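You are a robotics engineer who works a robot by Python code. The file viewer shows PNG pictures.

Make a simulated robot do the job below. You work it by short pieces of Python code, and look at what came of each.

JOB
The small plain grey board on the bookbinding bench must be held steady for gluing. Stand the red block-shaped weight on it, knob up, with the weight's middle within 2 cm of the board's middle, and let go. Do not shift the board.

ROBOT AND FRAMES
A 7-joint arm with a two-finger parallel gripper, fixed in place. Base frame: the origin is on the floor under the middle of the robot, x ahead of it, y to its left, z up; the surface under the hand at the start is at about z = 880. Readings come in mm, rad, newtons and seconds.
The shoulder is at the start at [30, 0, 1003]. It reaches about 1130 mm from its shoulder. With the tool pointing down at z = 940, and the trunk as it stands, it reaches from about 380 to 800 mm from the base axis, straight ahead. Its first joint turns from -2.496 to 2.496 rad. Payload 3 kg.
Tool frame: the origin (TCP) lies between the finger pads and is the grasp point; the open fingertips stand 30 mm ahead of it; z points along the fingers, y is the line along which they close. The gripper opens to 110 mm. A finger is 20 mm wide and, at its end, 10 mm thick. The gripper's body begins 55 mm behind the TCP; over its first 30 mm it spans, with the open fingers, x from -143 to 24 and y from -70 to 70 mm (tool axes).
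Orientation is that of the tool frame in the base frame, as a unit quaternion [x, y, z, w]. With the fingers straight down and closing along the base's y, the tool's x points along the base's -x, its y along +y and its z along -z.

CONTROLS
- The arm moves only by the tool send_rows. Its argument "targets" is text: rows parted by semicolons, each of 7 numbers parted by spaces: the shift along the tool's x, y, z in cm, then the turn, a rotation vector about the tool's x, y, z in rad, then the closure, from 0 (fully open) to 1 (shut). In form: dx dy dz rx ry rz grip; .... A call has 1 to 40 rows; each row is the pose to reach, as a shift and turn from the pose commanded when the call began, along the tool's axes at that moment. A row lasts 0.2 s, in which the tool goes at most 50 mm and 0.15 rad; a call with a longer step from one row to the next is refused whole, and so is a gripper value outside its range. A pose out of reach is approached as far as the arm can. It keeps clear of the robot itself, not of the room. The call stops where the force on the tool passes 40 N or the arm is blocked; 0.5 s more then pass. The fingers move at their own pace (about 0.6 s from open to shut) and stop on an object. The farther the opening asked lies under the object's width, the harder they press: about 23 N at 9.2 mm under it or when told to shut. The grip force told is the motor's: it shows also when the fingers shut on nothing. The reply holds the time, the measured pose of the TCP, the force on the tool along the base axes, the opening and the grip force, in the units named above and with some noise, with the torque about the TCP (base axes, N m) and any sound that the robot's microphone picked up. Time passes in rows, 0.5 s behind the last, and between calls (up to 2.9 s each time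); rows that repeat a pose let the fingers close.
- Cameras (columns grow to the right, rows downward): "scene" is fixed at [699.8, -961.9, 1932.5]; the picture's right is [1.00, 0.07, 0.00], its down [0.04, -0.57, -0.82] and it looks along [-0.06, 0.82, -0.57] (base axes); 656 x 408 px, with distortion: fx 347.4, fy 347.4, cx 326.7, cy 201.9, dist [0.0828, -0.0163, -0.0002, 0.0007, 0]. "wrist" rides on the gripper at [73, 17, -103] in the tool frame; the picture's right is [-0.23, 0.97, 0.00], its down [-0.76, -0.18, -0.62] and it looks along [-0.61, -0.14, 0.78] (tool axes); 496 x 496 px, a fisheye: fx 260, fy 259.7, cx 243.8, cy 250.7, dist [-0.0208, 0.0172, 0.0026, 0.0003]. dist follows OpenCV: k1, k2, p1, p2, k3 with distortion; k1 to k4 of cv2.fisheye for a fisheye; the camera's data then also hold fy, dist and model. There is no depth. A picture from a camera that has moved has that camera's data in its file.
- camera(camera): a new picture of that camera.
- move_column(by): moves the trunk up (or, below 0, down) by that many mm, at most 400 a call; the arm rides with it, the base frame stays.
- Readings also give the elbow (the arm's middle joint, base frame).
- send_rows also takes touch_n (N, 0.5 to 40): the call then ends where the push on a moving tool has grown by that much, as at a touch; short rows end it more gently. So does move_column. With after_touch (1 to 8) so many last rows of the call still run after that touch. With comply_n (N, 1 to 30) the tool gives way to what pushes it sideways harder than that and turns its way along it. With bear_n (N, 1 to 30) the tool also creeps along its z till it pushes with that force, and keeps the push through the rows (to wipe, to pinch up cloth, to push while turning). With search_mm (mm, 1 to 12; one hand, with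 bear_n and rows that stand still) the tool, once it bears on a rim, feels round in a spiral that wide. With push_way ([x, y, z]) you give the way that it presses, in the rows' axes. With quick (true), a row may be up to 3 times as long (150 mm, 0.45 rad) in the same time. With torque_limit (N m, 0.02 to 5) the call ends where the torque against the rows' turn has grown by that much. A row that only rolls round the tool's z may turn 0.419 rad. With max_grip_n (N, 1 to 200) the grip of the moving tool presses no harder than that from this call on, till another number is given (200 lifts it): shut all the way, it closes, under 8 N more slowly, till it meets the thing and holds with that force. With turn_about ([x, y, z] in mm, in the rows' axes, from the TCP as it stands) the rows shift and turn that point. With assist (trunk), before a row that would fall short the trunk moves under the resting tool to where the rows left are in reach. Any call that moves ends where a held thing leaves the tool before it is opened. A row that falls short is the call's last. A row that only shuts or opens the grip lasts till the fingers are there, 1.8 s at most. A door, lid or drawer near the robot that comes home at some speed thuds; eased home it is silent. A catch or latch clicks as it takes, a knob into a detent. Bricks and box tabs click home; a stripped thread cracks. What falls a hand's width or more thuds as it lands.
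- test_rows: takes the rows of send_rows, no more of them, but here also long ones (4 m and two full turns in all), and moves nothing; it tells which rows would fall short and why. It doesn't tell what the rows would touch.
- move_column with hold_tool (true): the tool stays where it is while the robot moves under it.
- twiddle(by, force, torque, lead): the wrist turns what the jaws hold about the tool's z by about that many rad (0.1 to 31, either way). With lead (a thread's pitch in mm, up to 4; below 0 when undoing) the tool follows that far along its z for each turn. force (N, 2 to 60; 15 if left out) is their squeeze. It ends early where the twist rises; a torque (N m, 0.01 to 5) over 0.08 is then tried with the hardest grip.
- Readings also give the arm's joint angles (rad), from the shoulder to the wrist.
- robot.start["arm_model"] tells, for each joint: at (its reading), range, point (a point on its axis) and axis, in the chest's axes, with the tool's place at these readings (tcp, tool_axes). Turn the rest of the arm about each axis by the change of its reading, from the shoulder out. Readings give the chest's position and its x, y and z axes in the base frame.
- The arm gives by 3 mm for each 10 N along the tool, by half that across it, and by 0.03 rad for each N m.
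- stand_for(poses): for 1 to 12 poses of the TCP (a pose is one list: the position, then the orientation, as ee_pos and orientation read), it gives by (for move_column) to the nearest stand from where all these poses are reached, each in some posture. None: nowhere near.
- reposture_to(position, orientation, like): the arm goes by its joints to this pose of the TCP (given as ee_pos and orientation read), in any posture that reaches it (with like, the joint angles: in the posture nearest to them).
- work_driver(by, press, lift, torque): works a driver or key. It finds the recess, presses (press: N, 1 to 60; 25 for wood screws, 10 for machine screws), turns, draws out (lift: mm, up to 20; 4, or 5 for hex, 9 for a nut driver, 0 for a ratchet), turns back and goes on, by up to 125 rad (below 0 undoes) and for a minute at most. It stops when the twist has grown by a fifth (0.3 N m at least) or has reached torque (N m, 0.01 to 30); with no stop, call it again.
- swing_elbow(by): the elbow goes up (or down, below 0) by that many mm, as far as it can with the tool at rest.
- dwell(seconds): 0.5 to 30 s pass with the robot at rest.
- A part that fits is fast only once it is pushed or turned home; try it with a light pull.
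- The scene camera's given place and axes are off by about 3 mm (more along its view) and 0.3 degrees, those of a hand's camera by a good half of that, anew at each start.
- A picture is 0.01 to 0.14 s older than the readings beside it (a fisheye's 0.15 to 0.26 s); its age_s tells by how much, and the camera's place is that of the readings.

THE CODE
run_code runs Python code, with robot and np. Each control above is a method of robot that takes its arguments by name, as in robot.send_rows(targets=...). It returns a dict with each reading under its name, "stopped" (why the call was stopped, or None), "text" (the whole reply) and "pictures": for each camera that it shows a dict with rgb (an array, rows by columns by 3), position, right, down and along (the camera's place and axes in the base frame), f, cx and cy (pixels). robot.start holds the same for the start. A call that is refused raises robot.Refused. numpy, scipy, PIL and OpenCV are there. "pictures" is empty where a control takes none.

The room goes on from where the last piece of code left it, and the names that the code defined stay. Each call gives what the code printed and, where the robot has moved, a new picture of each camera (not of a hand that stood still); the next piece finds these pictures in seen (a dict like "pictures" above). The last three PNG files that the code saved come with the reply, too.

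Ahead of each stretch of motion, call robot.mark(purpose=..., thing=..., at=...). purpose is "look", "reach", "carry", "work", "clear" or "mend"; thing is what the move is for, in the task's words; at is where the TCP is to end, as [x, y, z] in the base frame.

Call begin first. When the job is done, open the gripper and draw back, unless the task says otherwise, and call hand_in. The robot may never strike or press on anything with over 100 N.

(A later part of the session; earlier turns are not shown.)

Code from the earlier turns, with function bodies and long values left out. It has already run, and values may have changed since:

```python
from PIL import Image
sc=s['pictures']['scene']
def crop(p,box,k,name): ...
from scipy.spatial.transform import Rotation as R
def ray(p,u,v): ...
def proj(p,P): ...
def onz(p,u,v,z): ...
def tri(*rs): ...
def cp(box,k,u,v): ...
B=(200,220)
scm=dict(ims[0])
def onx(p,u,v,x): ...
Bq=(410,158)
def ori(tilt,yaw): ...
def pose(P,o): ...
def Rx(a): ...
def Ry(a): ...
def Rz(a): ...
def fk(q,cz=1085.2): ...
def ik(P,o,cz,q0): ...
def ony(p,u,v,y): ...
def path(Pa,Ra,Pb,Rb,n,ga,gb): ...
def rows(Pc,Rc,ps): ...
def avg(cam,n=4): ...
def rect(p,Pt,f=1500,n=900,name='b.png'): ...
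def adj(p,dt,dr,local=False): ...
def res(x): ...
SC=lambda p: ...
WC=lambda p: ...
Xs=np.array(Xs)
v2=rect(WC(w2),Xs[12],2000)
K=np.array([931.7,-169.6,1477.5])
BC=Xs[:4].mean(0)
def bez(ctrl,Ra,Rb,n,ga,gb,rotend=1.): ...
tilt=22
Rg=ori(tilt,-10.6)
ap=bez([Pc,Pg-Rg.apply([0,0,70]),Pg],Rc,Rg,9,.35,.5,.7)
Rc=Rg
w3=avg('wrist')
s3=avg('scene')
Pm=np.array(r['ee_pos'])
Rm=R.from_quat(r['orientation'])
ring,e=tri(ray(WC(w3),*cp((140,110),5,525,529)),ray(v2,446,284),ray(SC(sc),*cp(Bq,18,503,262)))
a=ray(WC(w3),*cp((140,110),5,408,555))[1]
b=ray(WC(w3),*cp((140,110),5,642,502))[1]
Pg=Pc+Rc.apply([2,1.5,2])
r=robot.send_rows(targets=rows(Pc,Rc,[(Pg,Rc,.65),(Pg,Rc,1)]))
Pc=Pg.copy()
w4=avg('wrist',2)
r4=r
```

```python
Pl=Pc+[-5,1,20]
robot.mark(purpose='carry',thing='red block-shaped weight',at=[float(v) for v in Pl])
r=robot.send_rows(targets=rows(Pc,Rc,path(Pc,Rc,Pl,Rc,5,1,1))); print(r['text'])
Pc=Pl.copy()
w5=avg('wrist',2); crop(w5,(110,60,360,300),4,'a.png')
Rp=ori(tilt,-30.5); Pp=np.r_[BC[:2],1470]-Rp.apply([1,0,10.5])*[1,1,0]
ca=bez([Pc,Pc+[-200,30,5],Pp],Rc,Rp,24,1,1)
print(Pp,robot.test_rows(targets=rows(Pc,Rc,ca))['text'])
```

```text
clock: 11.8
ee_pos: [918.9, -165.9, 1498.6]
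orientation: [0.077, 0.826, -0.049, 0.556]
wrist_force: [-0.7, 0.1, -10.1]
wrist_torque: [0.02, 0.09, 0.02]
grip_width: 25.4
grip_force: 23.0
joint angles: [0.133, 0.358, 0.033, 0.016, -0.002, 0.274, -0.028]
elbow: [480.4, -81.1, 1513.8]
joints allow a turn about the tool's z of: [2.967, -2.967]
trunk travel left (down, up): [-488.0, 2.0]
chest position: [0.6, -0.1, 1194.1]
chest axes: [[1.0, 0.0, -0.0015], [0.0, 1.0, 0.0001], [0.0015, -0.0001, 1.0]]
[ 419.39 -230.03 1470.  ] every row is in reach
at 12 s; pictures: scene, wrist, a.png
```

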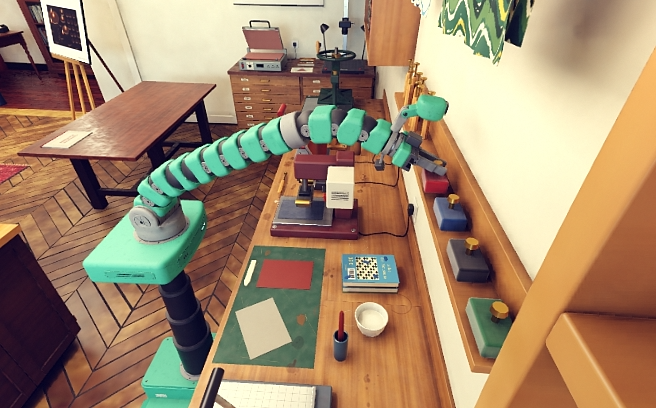

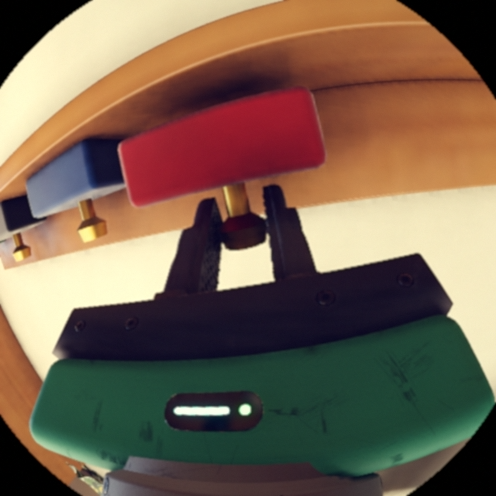

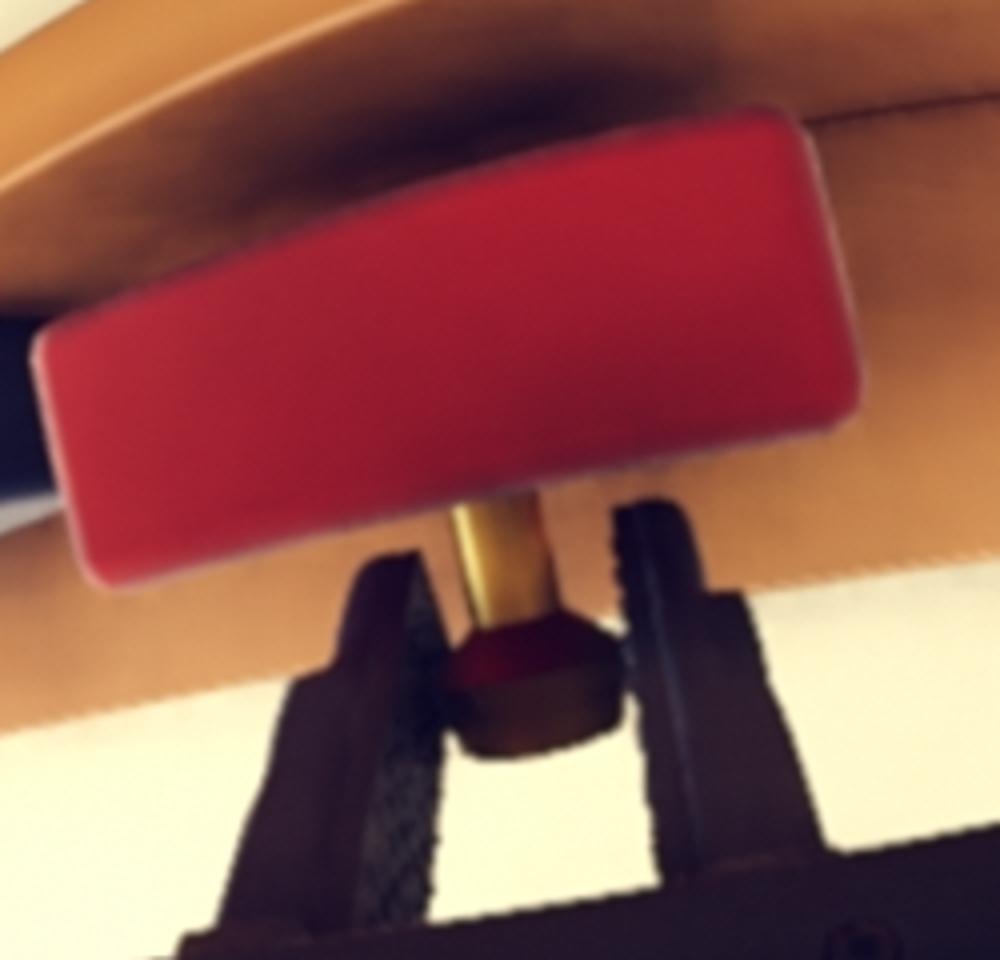

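```python
for yaw in (-30.5,-40,-20):
    Rp=ori(tilt,yaw); Pp=np.r_[BC[:2],1445]-Rp.apply([1,0,10.5])*[1,1,0]
    ca=bez([Pc,Pc+[-220,30,5],Pp],Rc,Rp,24,1,1)
    dn=[(Pp-[0,0,h],Rp,1) for h in (5,10,15,20,25,30,35,40)]
    print(yaw,Pp,robot.test_rows(targets=rows(Pc,Rc,ca+dn))['text'])
    q=np.array(r['joint angles'])
    for i,(P,Ro,g) in enumerate(ca+dn):
        q,e=ik(P,Ro,1194,q)
        if i in(10,23,27,31): print(P,q,round(e,1),fk(q,1194)[2][:,0].min())
```

```text
-30.5 [ 419.39 -230.03 1445.  ] would fall short: row 27, 28, 29, 30, 31, 32 (row 27: joint 4 at its end (1 is at the shoulder); short by 5.0 mm and 0.0 rad; the last pose is in reach with the trunk moved by -50.0 mm; with assist the robot looks for a place from which the rows are in reach)
[ 697.3  -165.1  1489.11] [ 0.29  0.08 -0.1   0.41 -0.09  0.03  0.3 ] 0.0 30.0
[ 419.39 -230.03 1445.  ] [ 0.53 -0.13 -0.02  0.64 -0.19 -0.06  0.22] 0.0 -65.42359326172274
[ 419.39 -230.03 1425.  ] [ 0.54 -0.13  0.    0.65 -0.01 -0.08  0.01] 4.0 -63.17931040385749
[ 419.39 -230.03 1405.  ] [ 0.54 -0.12  0.    0.65 -0.01 -0.08  0.01] 15.6 -55.56381907167159
-40 [ 420.29 -228.77 1445.  ] would fall short: row 28, 29, 30, 31, 32 (row 28: joint 4 at its end (1 is at the shoulder); short by 7.0 mm and 0.0 rad; the last pose is in reach with the trunk moved by -50.0 mm; with assist the robot looks for a place from which the rows are in reach)
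[ 697.77 -164.79 1489.14] [ 0.33  0.08 -0.17  0.4  -0.1   0.05  0.46] 0.0 30.0
[ 420.29 -228.77 1445.  ] [ 0.33 -0.13 -0.24  0.63 -0.05 -0.04  0.52] 0.0 -51.1465543460591
[ 420.29 -228.77 1425.  ] [ 0.32 -0.12 -0.05  0.65  0.92 -0.11 -0.67] 0.4 -64.35457511255365
[ 420.29 -228.77 1405.  ] [ 0.32 -0.11 -0.04  0.65  0.94 -0.12 -0.7 ] 11.8 -57.1030270832143
-20 [ 418.66 -231.58 1445.  ] would fall short: row 28, 31, 32 (row 28: joint 4 at its end (1 is at the shoulder); short by 5.0 mm and 0.0 rad; the last pose is in reach with the trunk moved by -50.0 mm; with assist the robot looks for a place from which the rows are in reach)
[ 696.88 -165.48 1489.09] [ 0.25  0.08 -0.01  0.41 -0.09  0.03  0.11] 0.0 30.0
[ 418.66 -231.58 1445.  ] [ 0.76 -0.12  0.23  0.63 -0.36 -0.03 -0.13] 0.0 -80.12443314922807
[ 418.66 -231.58 1425.  ] [ 0.78 -0.12  0.17  0.65 -0.72 -0.08  0.29] 0.0 -65.91649190696903
[ 418.66 -231.58 1405.  ] [ 0.77 -0.11  0.04  0.65 -1.   -0.13  0.73] 10.8 -43.56409876585563
at 12 s; pictures: scene, wrist
```

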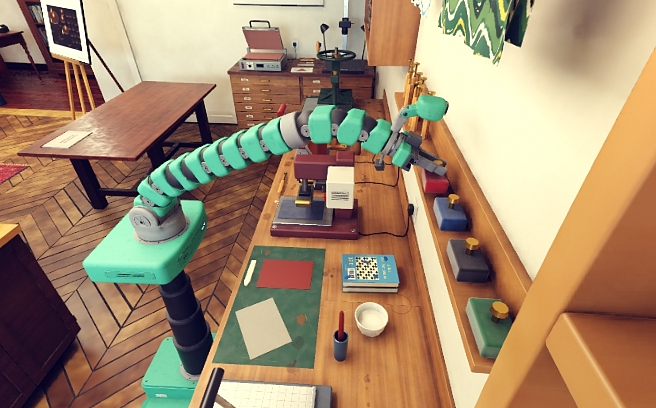

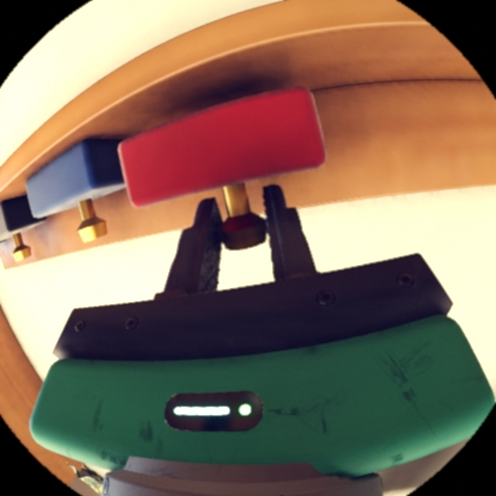

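```python
for yaw in (5,0,-5,-10.6,-50,-55,-60,-65):
    Rp=ori(tilt,yaw); Pp=np.r_[BC[:2],1440]-Rp.apply([1,0,10.5])*[1,1,0]
    ca=bez([Pc,Pc+[-220,30,5],Pp],Rc,Rp,24,1,1)
    dn=[(Pp-[0,0,h],Rp,1) for h in (10,20,30,40,50,60,70,80)]
    print(yaw,Pp,robot.test_rows(targets=rows(Pc,Rc,ca+dn))['text'][:170])
    q=np.array(r['joint angles'])
    for i,(P,Ro,g) in enumerate(ca+dn):
        q,e=ik(P,Ro,1194,q)
        if i in(23,25): print(P,q,round(e,1),fk(q,1194)[2][:,0].min())
```

```text
5 [ 418.13 -235.6  1440.  ] every row is in reach
[ 418.13 -235.6  1440.  ] [ 0.87 -0.07  0.61  0.57 -0.46  0.15 -0.78] 0.0 -104.13669100433057
[ 418.13 -235.6  1420.  ] [ 0.92 -0.05  0.62  0.59 -0.48  0.13 -0.81] 0.0 -103.24392477328854
0 [ 418.1  -234.79 1440.  ] would fall short: row 31, 32 (row 31: joint 4 at its end (1 is at the shoulder); short by 8.0 mm and 0.0 rad; the last pose is in reach with the trunk moved by -50.0 mm; 
[ 418.1  -234.79 1440.  ] [ 0.89 -0.08  0.56  0.59 -0.47  0.1  -0.68] 0.0 -105.42563094296996
[ 418.1  -234.79 1420.  ] [ 0.95 -0.06  0.58  0.61 -0.49  0.09 -0.71] 0.0 -103.96278721593632
-5 [ 418.13 -233.97 1440.  ] would fall short: row 29, 30, 31, 32 (row 29: joint 4 at its end (1 is at the shoulder); short by 9.0 mm and 0.0 rad; the last pose is in reach with the trunk moved by -5
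[ 418.13 -233.97 1440.  ] [ 0.9  -0.09  0.51  0.61 -0.47  0.06 -0.56] 0.0 -103.87748803724467
[ 418.13 -233.97 1420.  ] [ 0.96 -0.07  0.52  0.62 -0.49  0.05 -0.59] 0.0 -101.6736204497771
-10.6 [ 418.26 -233.06 1440.  ] would fall short: row 28, 29, 30, 31, 32 (row 28: joint 4 at its end (1 is at the shoulder); short by 12.0 mm and 0.0 rad; the last pose is in reach with the trunk moved 
[ 418.26 -233.06 1440.  ] [ 0.88 -0.1   0.42  0.62 -0.45  0.02 -0.42] 0.0 -98.23709715812087
[ 418.26 -233.06 1420.  ] [ 0.93 -0.09  0.43  0.64 -0.47  0.   -0.44] 0.0 -94.93476163851041
-50 [ 421.44 -227.61 1440.  ] would fall short: row 28, 29, 30, 31, 32 (row 28: joint 4 at its end (1 is at the shoulder); short by 13.0 mm and 0.0 rad; the last pose is in reach with the trunk moved 
[ 421.44 -227.61 1440.  ] [ 0.19 -0.1  -0.4   0.62  0.03  0.02  0.8 ] 0.0 -31.69470913464078
[ 421.44 -227.61 1420.  ] [ 0.14 -0.09 -0.42  0.64  0.06 -0.    0.83] 0.0 -26.896019797396036
-55 [ 422.09 -227.12 1440.  ] would fall short: row 29, 30, 31, 32 (row 29: joint 4 at its end (1 is at the shoulder); short by 11.0 mm and 0.0 rad; the last pose is in reach with the trunk moved by -
[ 422.09 -227.12 1440.  ] [ 0.16 -0.09 -0.45  0.61  0.04  0.05  0.92] 0.0 -21.634241575255484
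[ 422.09 -227.12 1420.  ] [ 0.11 -0.08 -0.47  0.63  0.07  0.03  0.95] 0.0 -16.980211748975307
-60 [ 422.78 -226.68 1440.  ] would fall short: row 31, 32 (row 31: joint 4 at its end (1 is at the shoulder); short by 11.0 mm and 0.0 rad; the last pose is in reach with the trunk moved by -50.0 mm;
[ 422.78 -226.68 1440.  ] [ 0.15 -0.08 -0.49  0.59  0.03  0.09  1.02] 0.0 -11.301897819013874
[ 422.78 -226.68 1420.  ] [ 0.11 -0.06 -0.51  0.61  0.06  0.07  1.06] 0.0 -6.706202210018342
-65 [ 423.5 -226.3 1440. ] every row is in reach
[ 423.5 -226.3 1440. ] [ 0.16 -0.06 -0.52  0.57  0.02  0.13  1.11] 0.0 -3.3230964234362244
[ 423.5 -226.3 1420. ] [ 0.12 -0.05 -0.54  0.59  0.05  0.11  1.15] 0.0 1.8734322412643314
at 12 s; pictures: scene, wrist
```

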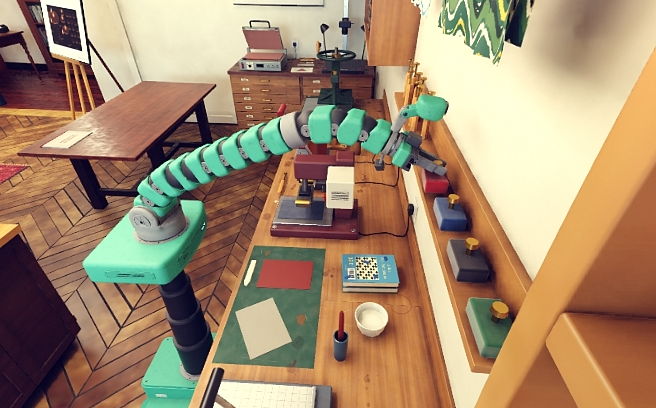

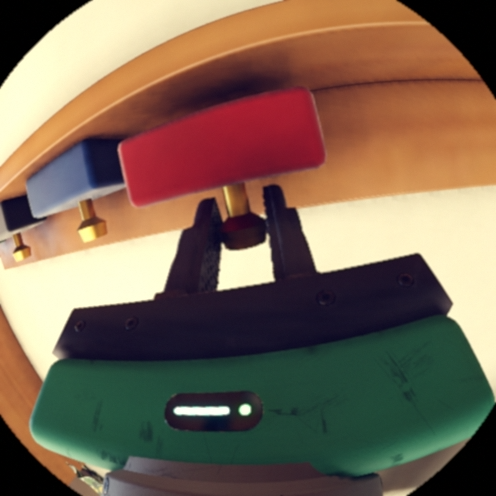

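```python
Rp=ori(tilt,-3); Pp=np.r_[BC[:2],1420]-Rp.apply([1,0,10.5])*[1,1,0]
ca=bez([Pc,Pc+[-220,10,5],Pp],Rc,Rp,24,1,1); T=rows(Pc,Rc,ca)
t=robot.test_rows(targets=T)['text']; print(t)
if t=='every row is in reach':
    robot.mark(purpose='carry',thing='red block-shaped weight',at=[float(Pp[0]),float(Pp[1]),943.])
    r=robot.send_rows(targets=T); print(r['text'],Pp)
    Pc=Pp.copy();Rc=Rp
    w6=avg('wrist',2); crop(w6,(110,60,360,300),4,'a.png')
```

```text
every row is in reach
clock: 17.7
ee_pos: [418.3, -234.8, 1420.0]
orientation: [0.024, 0.83, -0.014, 0.558]
wrist_force: [0.2, 0.0, -9.5]
wrist_torque: [0.01, 0.11, -0.01]
grip_width: 25.4
grip_force: 23.1
joint angles: [0.953, -0.072, 0.538, 0.614, -0.475, 0.065, -0.641]
elbow: [-28.0, -185.8, 1571.0]
joints allow a turn about the tool's z of: [5.061, -2.793]
trunk travel left (down, up): [-488.0, 2.0]
chest position: [0.6, 0.2, 1193.3]
chest axes: [[1.0, 0.0, -0.0006], [0.0, 1.0, 0.0002], [0.0006, -0.0002, 1.0]] [ 418.11 -234.3  1420.  ]
at 18 s; pictures: scene, wrist, a.png
```

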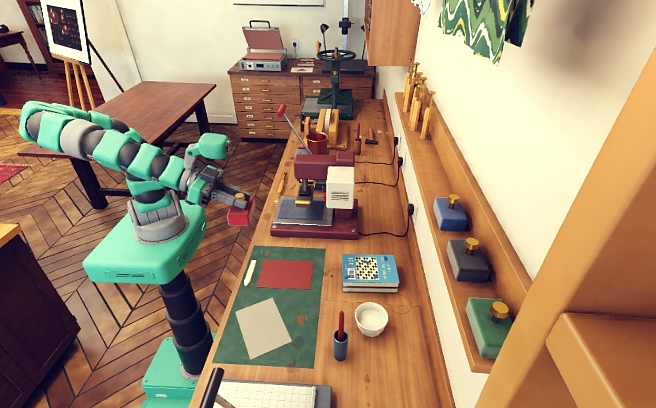

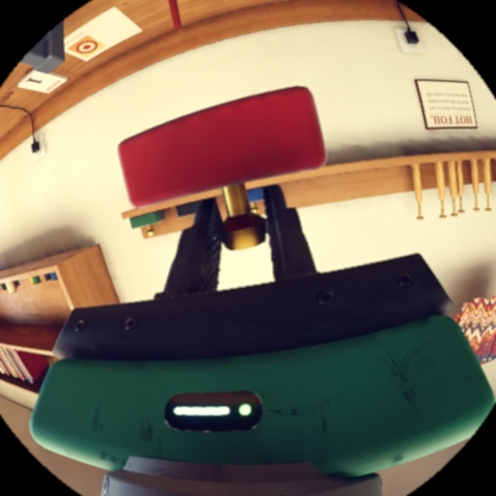

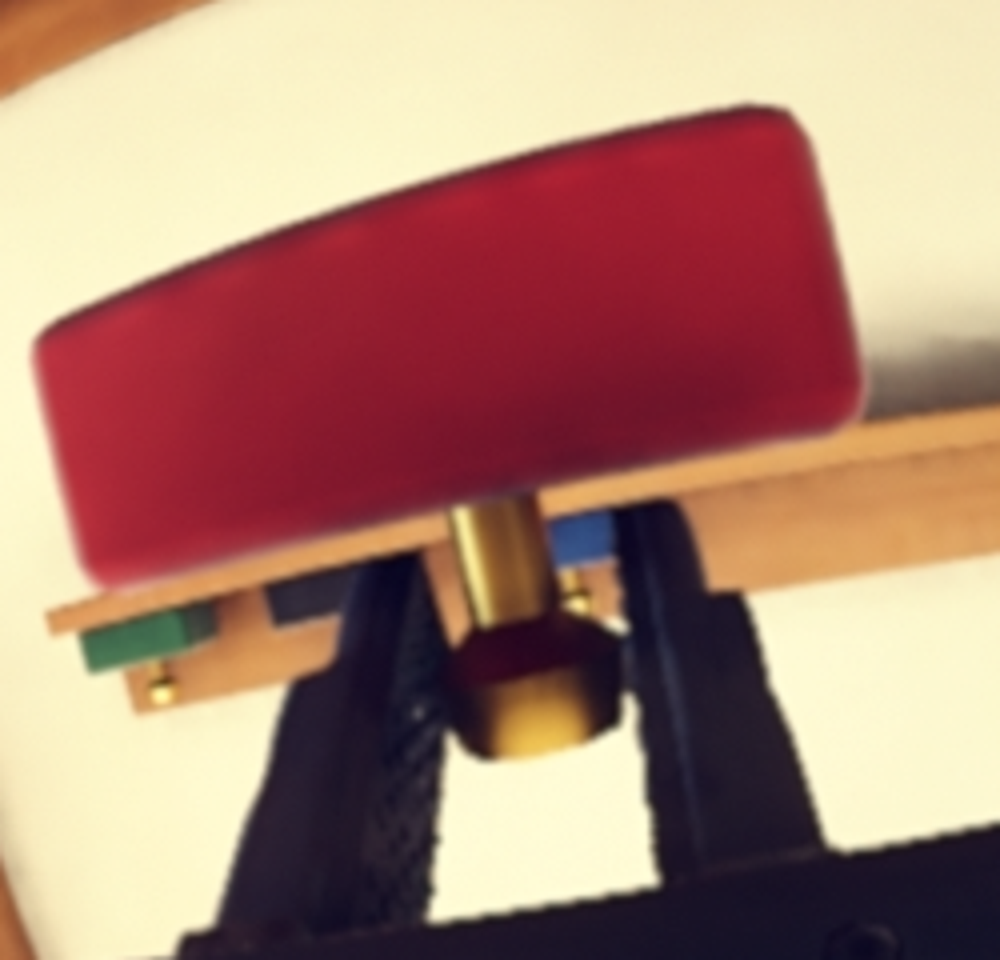

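```python
r=robot.move_column(by=-400); print(r['text'])
Pc=Pc-[0,0,400]
w7=avg('wrist',2); s7=avg('scene'); crop(w7,(110,60,360,300),4,'a.png'); crop(s7,(170,230,330,380),7,'b.png')
Pm=np.array(r['ee_pos']);Rm=R.from_quat(r['orientation'])
P4=np.array(r4['ee_pos']);R4=R.from_quat(r4['orientation'])
inhand=R4.inv().apply(Xs[11:19]-P4); now=Pm+Rm.apply(inhand); print(now); print((proj(SC(sc),now)-[170,230]+.5)*7)
print('lean',np.degrees((Rm*R4.inv()).apply([0,0,1])[:2]))
```

```text
clock: 23.6
ee_pos: [418.1, -234.8, 1021.5]
orientation: [0.024, 0.83, -0.014, 0.558]
wrist_force: [0.1, 0.0, -10.6]
wrist_torque: [-0.02, 0.05, 0.01]
grip_width: 25.4
grip_force: 22.9
joint angles: [0.951, -0.072, 0.538, 0.614, -0.459, 0.065, -0.654]
elbow: [-30.6, -184.3, 1170.6]
trunk travel left (down, up): [-88.0, 402.0]
chest position: [0.4, 0.0, 792.6]
chest axes: [[1.0, 0.0, -0.0005], [0.0, 1.0, 0.0002], [0.0005, -0.0002, 1.0]]
[[ 425.43 -234.1  1027.05]
 [ 426.   -235.03  996.66]
 [ 402.16 -279.11  995.58]
 [ 402.18 -279.93  962.87]
 [ 398.86 -192.18  994.67]
 [ 454.16 -275.91  995.45]
 [ 447.09 -189.54  994.81]
 [ 395.97 -191.67  963.48]]
[[611.71 476.19]
 [619.74 521.2 ]
 [544.83 600.89]
 [553.39 647.99]
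 [585.21 448.2 ]
 [660.51 600.35]
 [685.45 448.1 ]
 [587.13 489.89]]
lean [0.3  0.07]
at 24 s; pictures: scene, wrist, a.png, b.png
```

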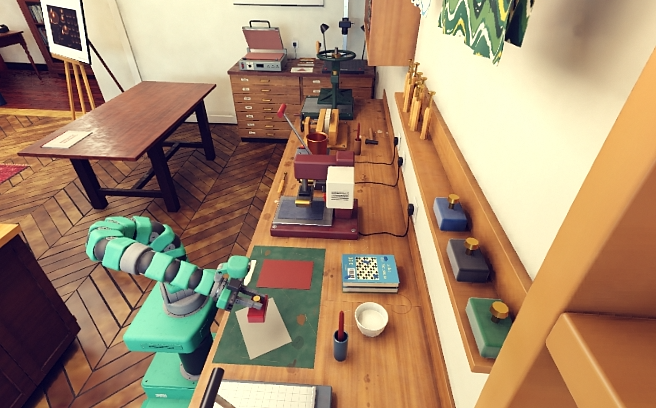

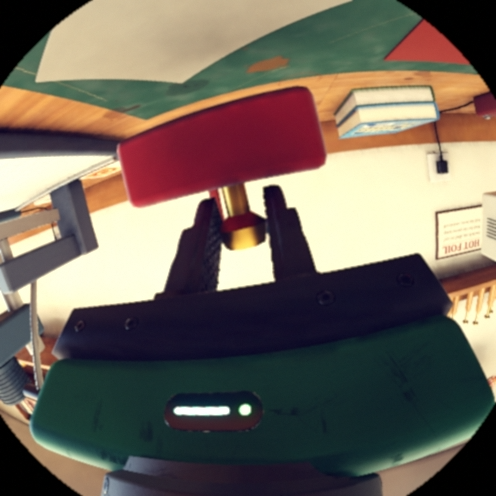

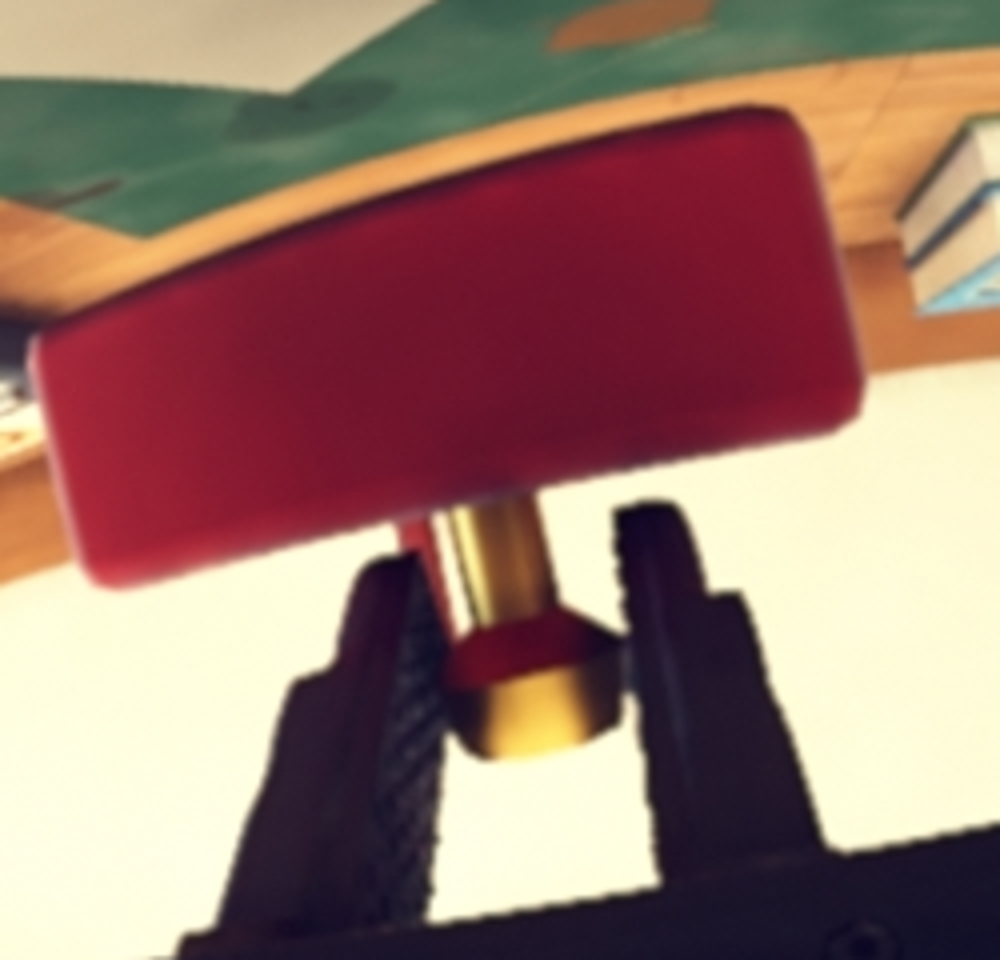

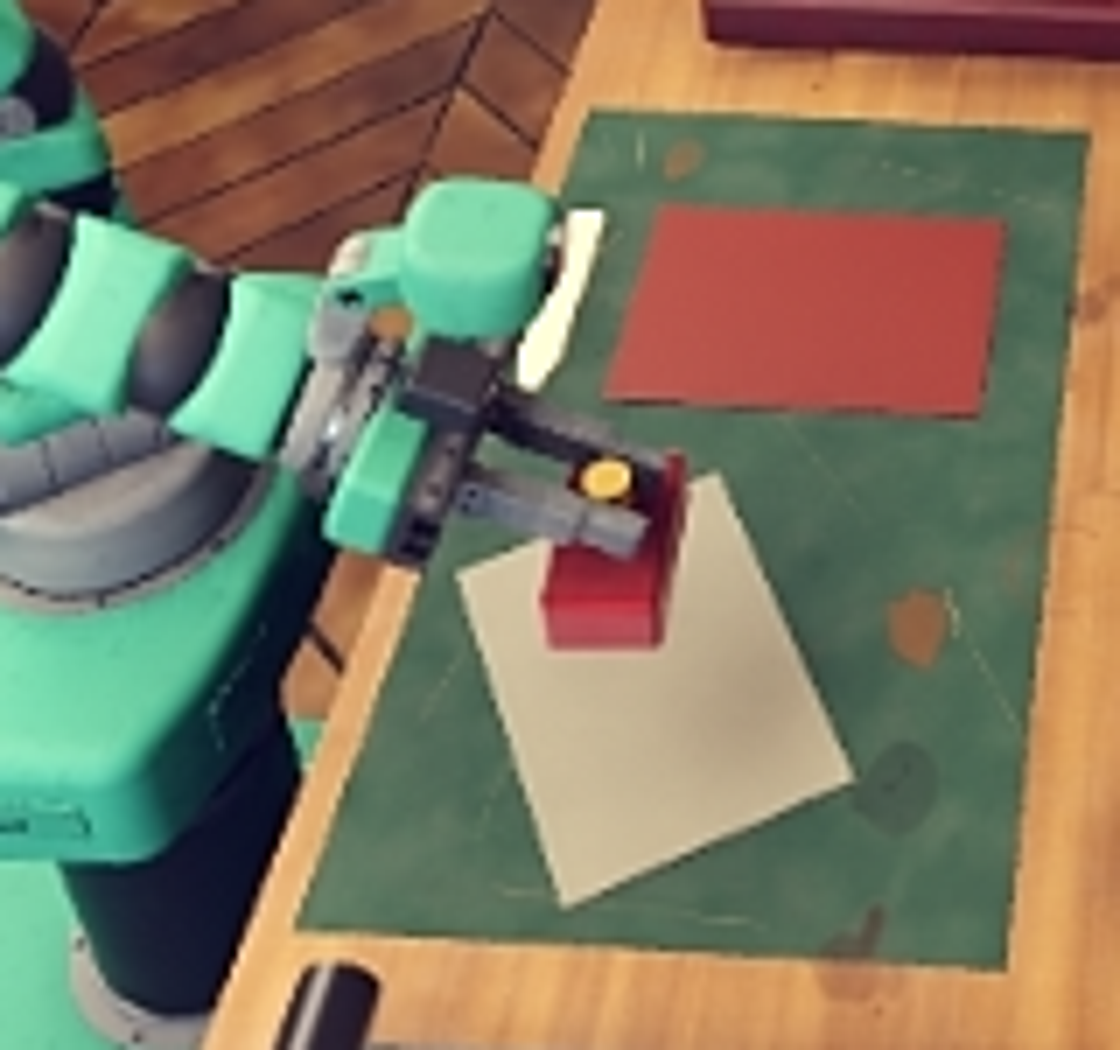

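```python
print(tri(ray(WC(w7),*cp((110,60),4,288,94)),ray(SC(sc),*cp(B,5,461,606))),tri(ray(WC(w7),35.5,82),ray(SC(sc),*cp(B,5,254,698))))
r=robot.move_column(by=-83,touch_n=6); print(r['text'])
w8=avg('wrist',2); s8=avg('scene'); crop(w8,(110,60,360,300),4,'a.png'); crop(s8,(170,230,330,380),7,'b.png')
```

```text
(array([ 538.18, -285.01,  881.86]), [0.2, 0.2]) (array([ 417.44, -354.24,  881.22]), [0.0, 0.0])
clock: 29.1
ee_pos: [416.2, -234.5, 943.0]
orientation: [0.023, 0.829, -0.014, 0.558]
wrist_force: [0.0, 0.5, -9.2]
wrist_torque: [0.03, -0.01, 0.04]
grip_width: 25.4
grip_force: 22.9
joint angles: [0.948, -0.075, 0.538, 0.613, -0.463, 0.07, -0.648]
elbow: [-33.7, -183.2, 1089.2]
trunk travel left (down, up): [-9.0, 481.0]
chest position: [-0.0, -0.1, 712.2]
chest axes: [[1.0, 0.0, -0.0004], [0.0, 1.0, 0.0001], [0.0004, -0.0001, 1.0]]
stopped: the force on the tool changed by as much as was asked; the commanded pose is now the measured one
at 29 s; pictures: scene, wrist, a.png, b.png
```

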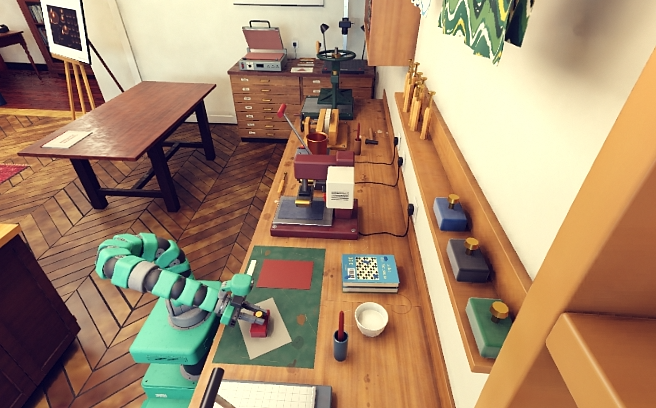

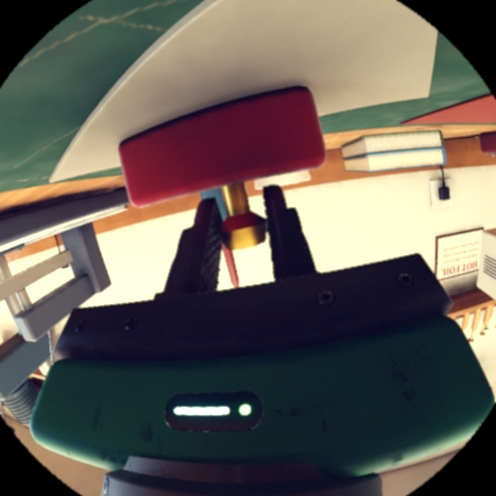

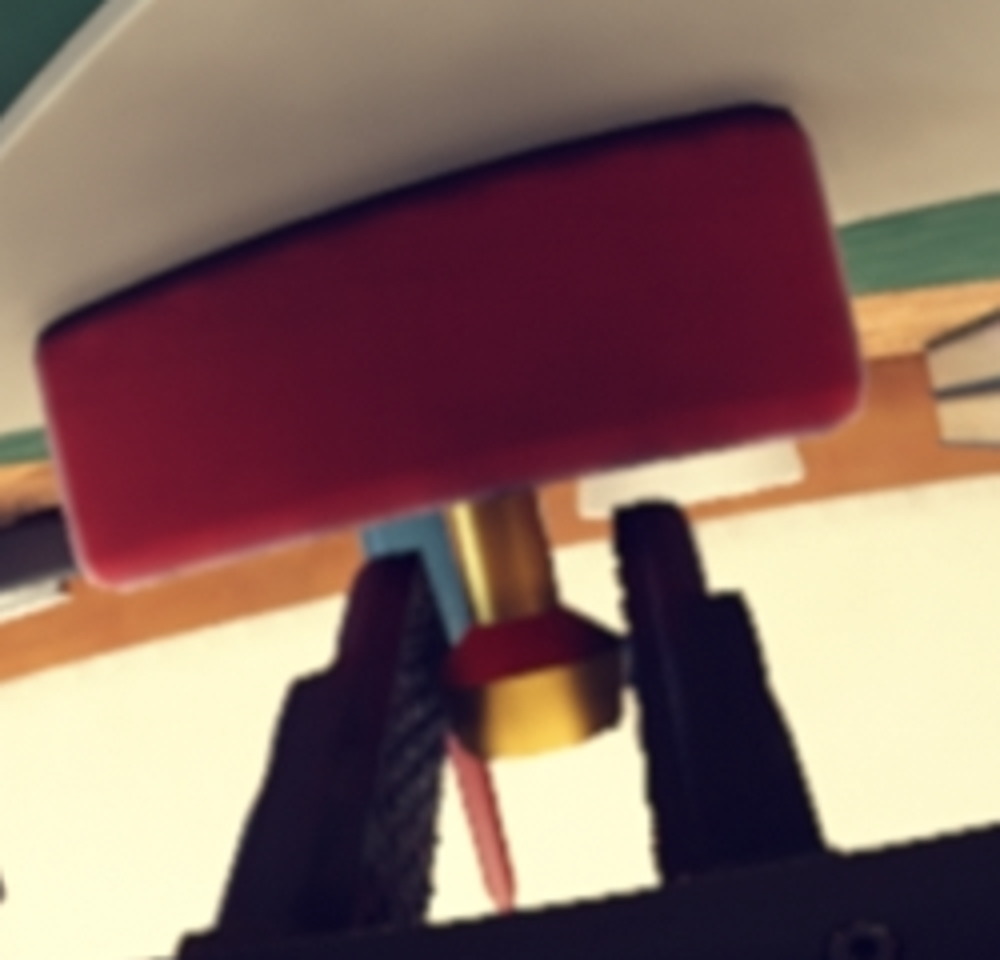

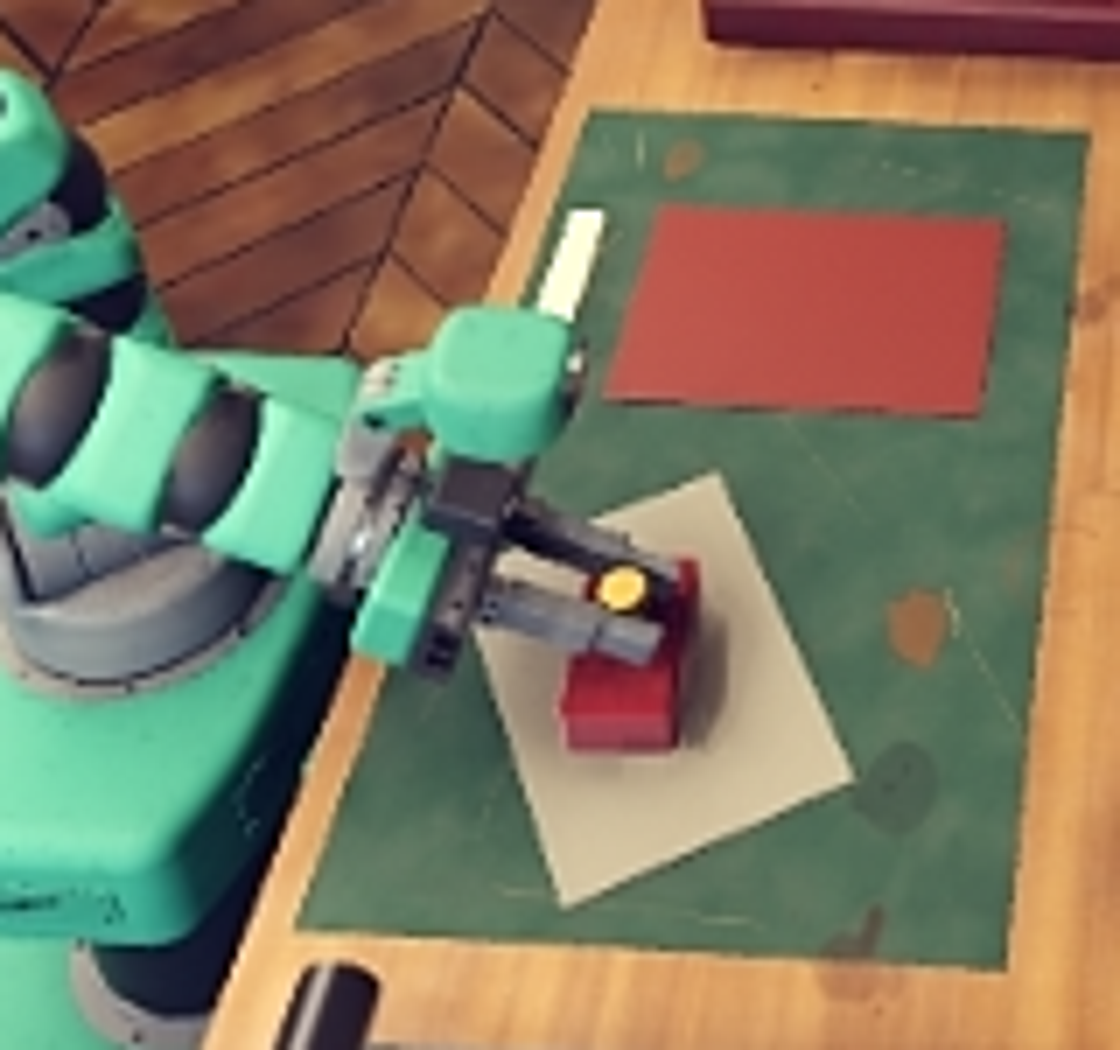

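```python
Pc=np.array(r['ee_pos']);Rc=R.from_quat(r['orientation'])
r=robot.send_rows(targets=rows(Pc,Rc,[(Pc-[0,0,1],Rc,1),(Pc-[0,0,2],Rc,1)])); print(r['text'])
Pc=Pc-[0,0,2]
```

```text
clock: 29.6
ee_pos: [416.2, -234.6, 942.9]
orientation: [0.025, 0.828, -0.016, 0.56]
wrist_force: [-0.3, 1.6, -1.0]
wrist_torque: [0.05, 0.05, 0.05]
grip_width: 25.4
grip_force: 22.9
joint angles: [0.948, -0.073, 0.538, 0.613, -0.463, 0.068, -0.648]
elbow: [-30.1, -185.0, 1089.0]
joints allow a turn about the tool's z of: [5.061, -2.793]
trunk travel left (down, up): [-9.0, 481.0]
chest position: [-0.2, -0.0, 712.3]
chest axes: [[1.0, 0.0, -0.0001], [0.0, 1.0, 0.0], [0.0001, 0.0, 1.0]]
at 30 s; pictures: scene, wrist
```

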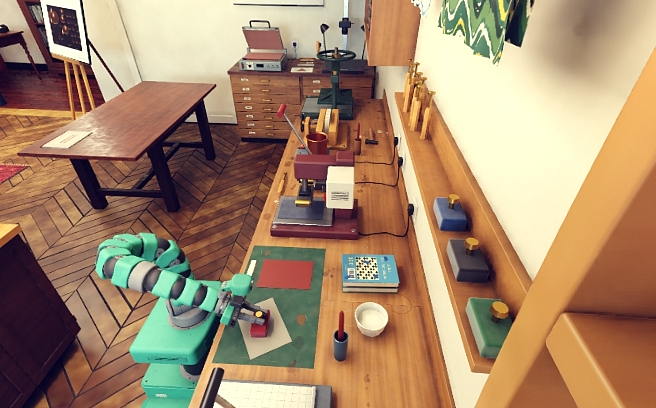

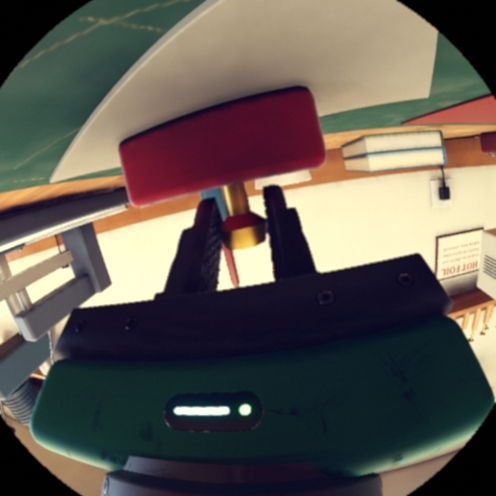

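```python
Pe=Pc+[-35,5,140]
ps=[(Pc,Rc,.5)]+path(Pc,Rc,Pe,Rc,8,.5,0); T=rows(Pc,Rc,ps)
t=robot.test_rows(targets=T)['text']; print(t)
if t=='every row is in reach':
    robot.mark(purpose='clear',thing='red block-shaped weight',at=[float(v) for v in Pe])
    r=robot.send_rows(targets=T); print(r['text'])
    s9=avg('scene'); crop(s9,(220,280,310,370),12,'a.png'); crop(scm,(220,280,310,370),12,'b.png')
    Image.fromarray(np.clip(np.abs(s9['rgb'].astype(int)-scm['rgb'])*3,0,255).astype(np.uint8)).resize((1312,816)).save('c.png')
```

```text
every row is in reach
clock: 33.0
ee_pos: [381.0, -228.9, 1081.4]
orientation: [0.024, 0.828, -0.013, 0.56]
wrist_force: [0.1, -0.2, -0.1]
wrist_torque: [-0.01, 0.02, -0.01]
grip_width: 108.3
grip_force: 0.0
joint angles: [0.66, -0.145, 0.45, 0.494, -0.328, 0.206, -0.504]
elbow: [-64.7, -146.6, 1148.8]
joints allow a turn about the tool's z of: [4.538, -2.967]
trunk travel left (down, up): [-6.0, 484.0]
chest position: [-0.2, -0.0, 712.2]
chest axes: [[1.0, 0.0, -0.0001], [0.0, 1.0, 0.0], [0.0001, 0.0, 1.0]]
at 33 s; pictures: scene, wrist, a.png, b.png, c.png
```

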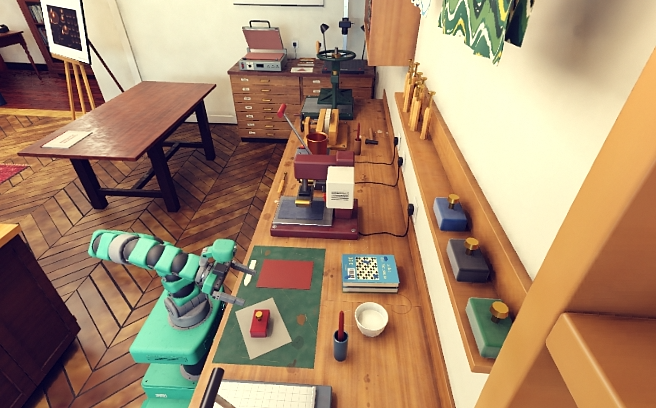

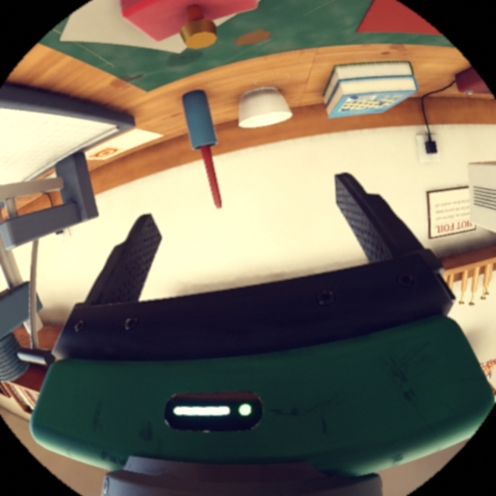

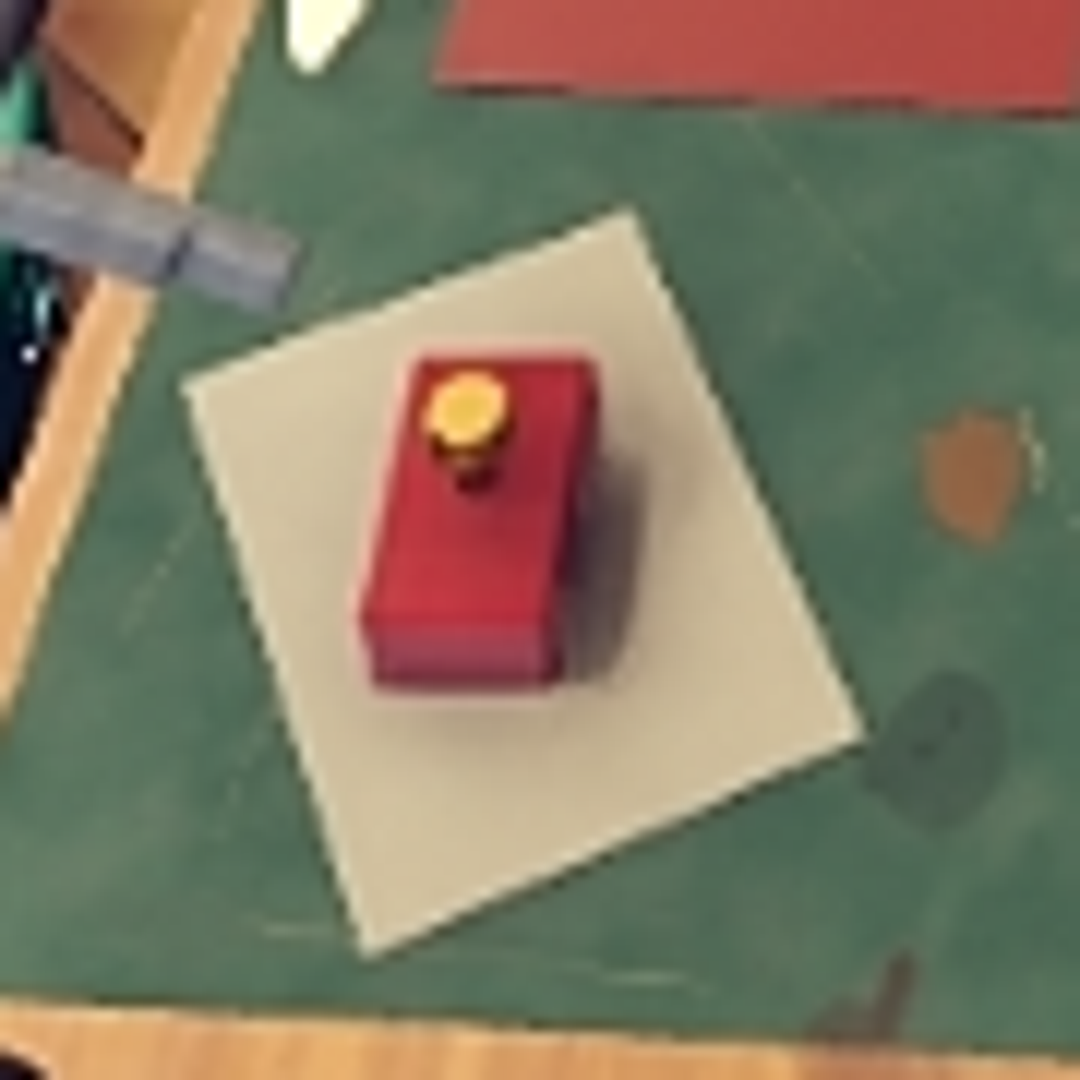

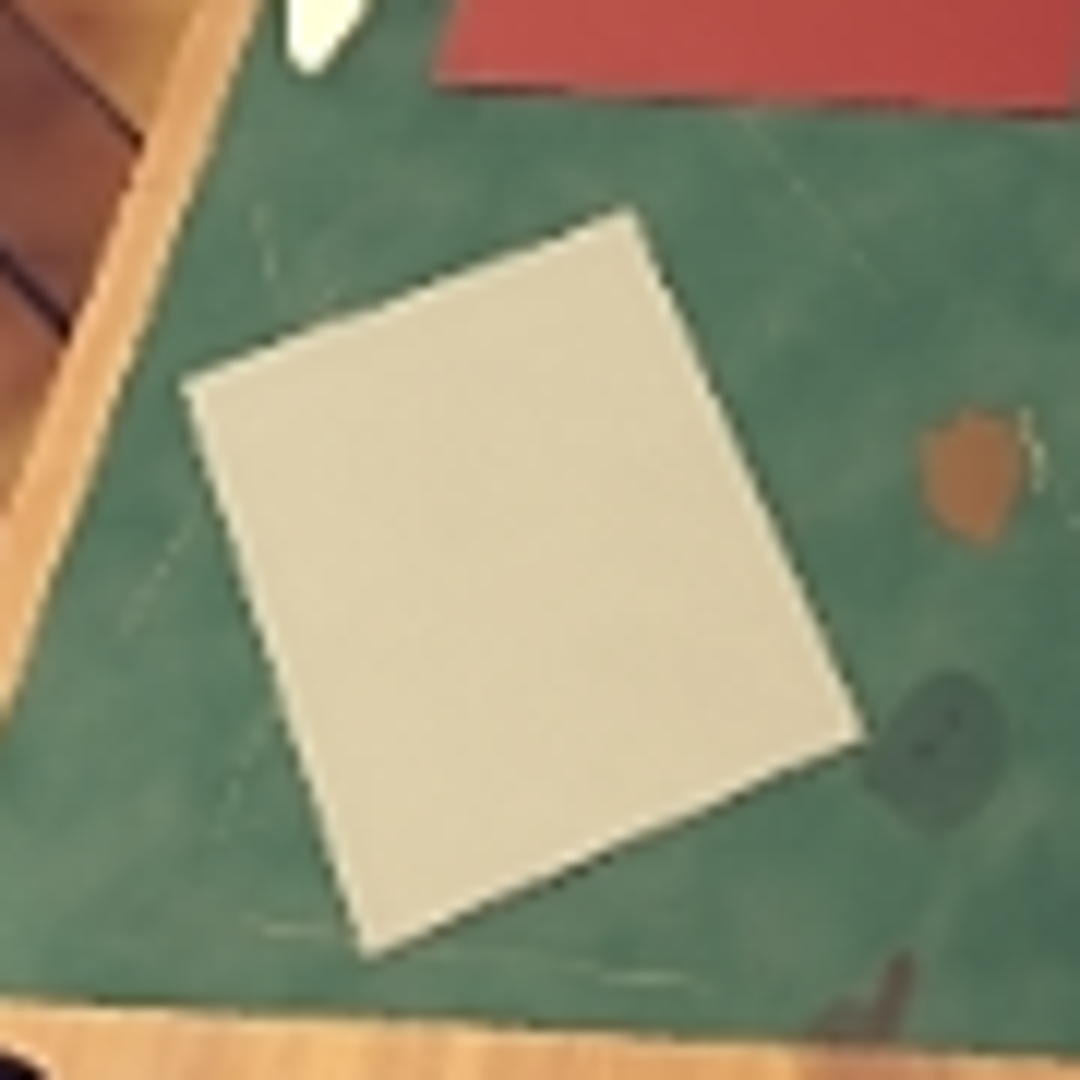

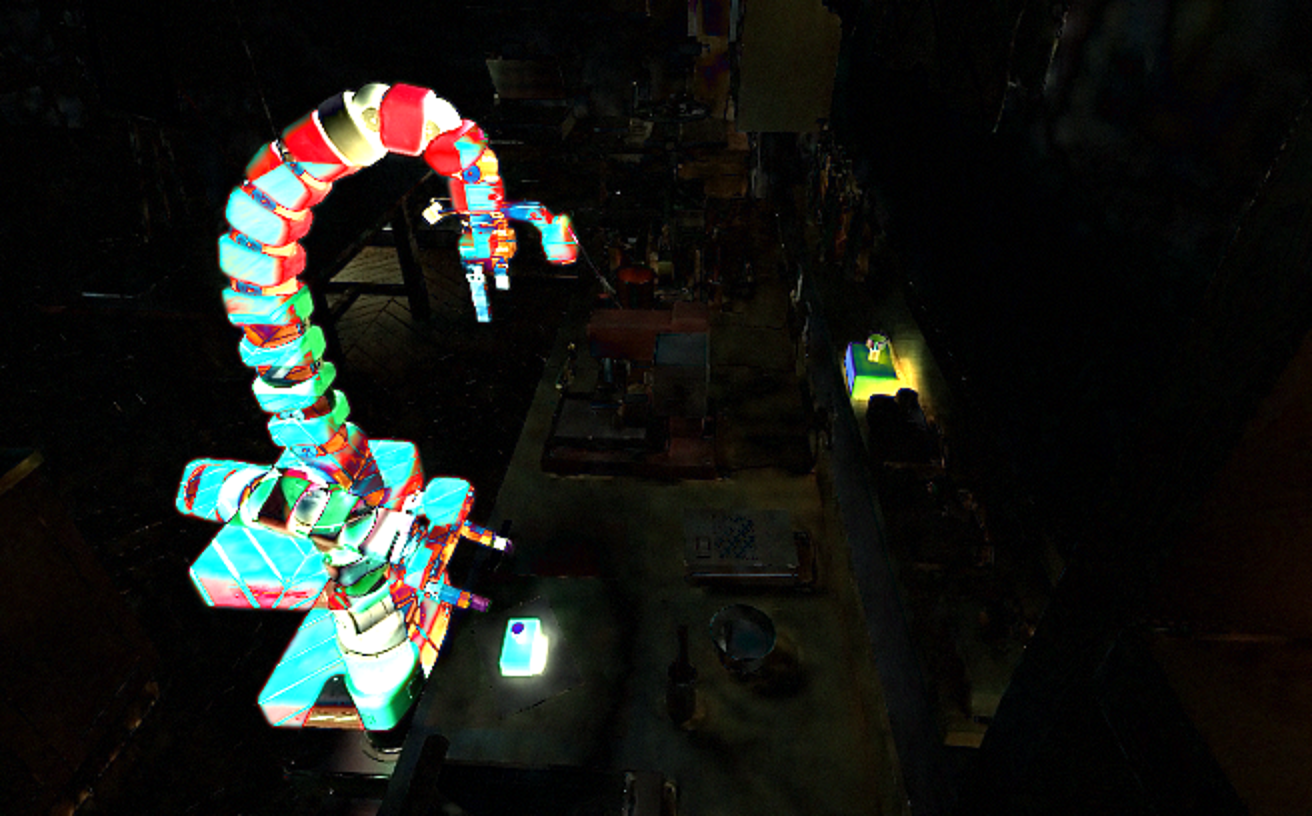

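```python
Q=(220,280)
kn,e=tri(ray(SC(sc),*cp(Q,12,467,408)),ray(WC(seen['wrist']),201,40))
bc=np.mean([onz(SC(sc),*cp(Q,12,*u),884) for u in [(180,386),(630,207),(866,738),(368,958)]],0)
print(kn,e,bc,np.linalg.norm((kn-bc)[:2]))
```

```text
[ 422.79 -235.36  949.3 ] [0.8, 0.8] [ 427.67 -235.09  884.  ] 4.888732707364356
at 33 s; pictures: none, as the robot has not moved
```

Request:
hand_in()

```text
Handed in.
```

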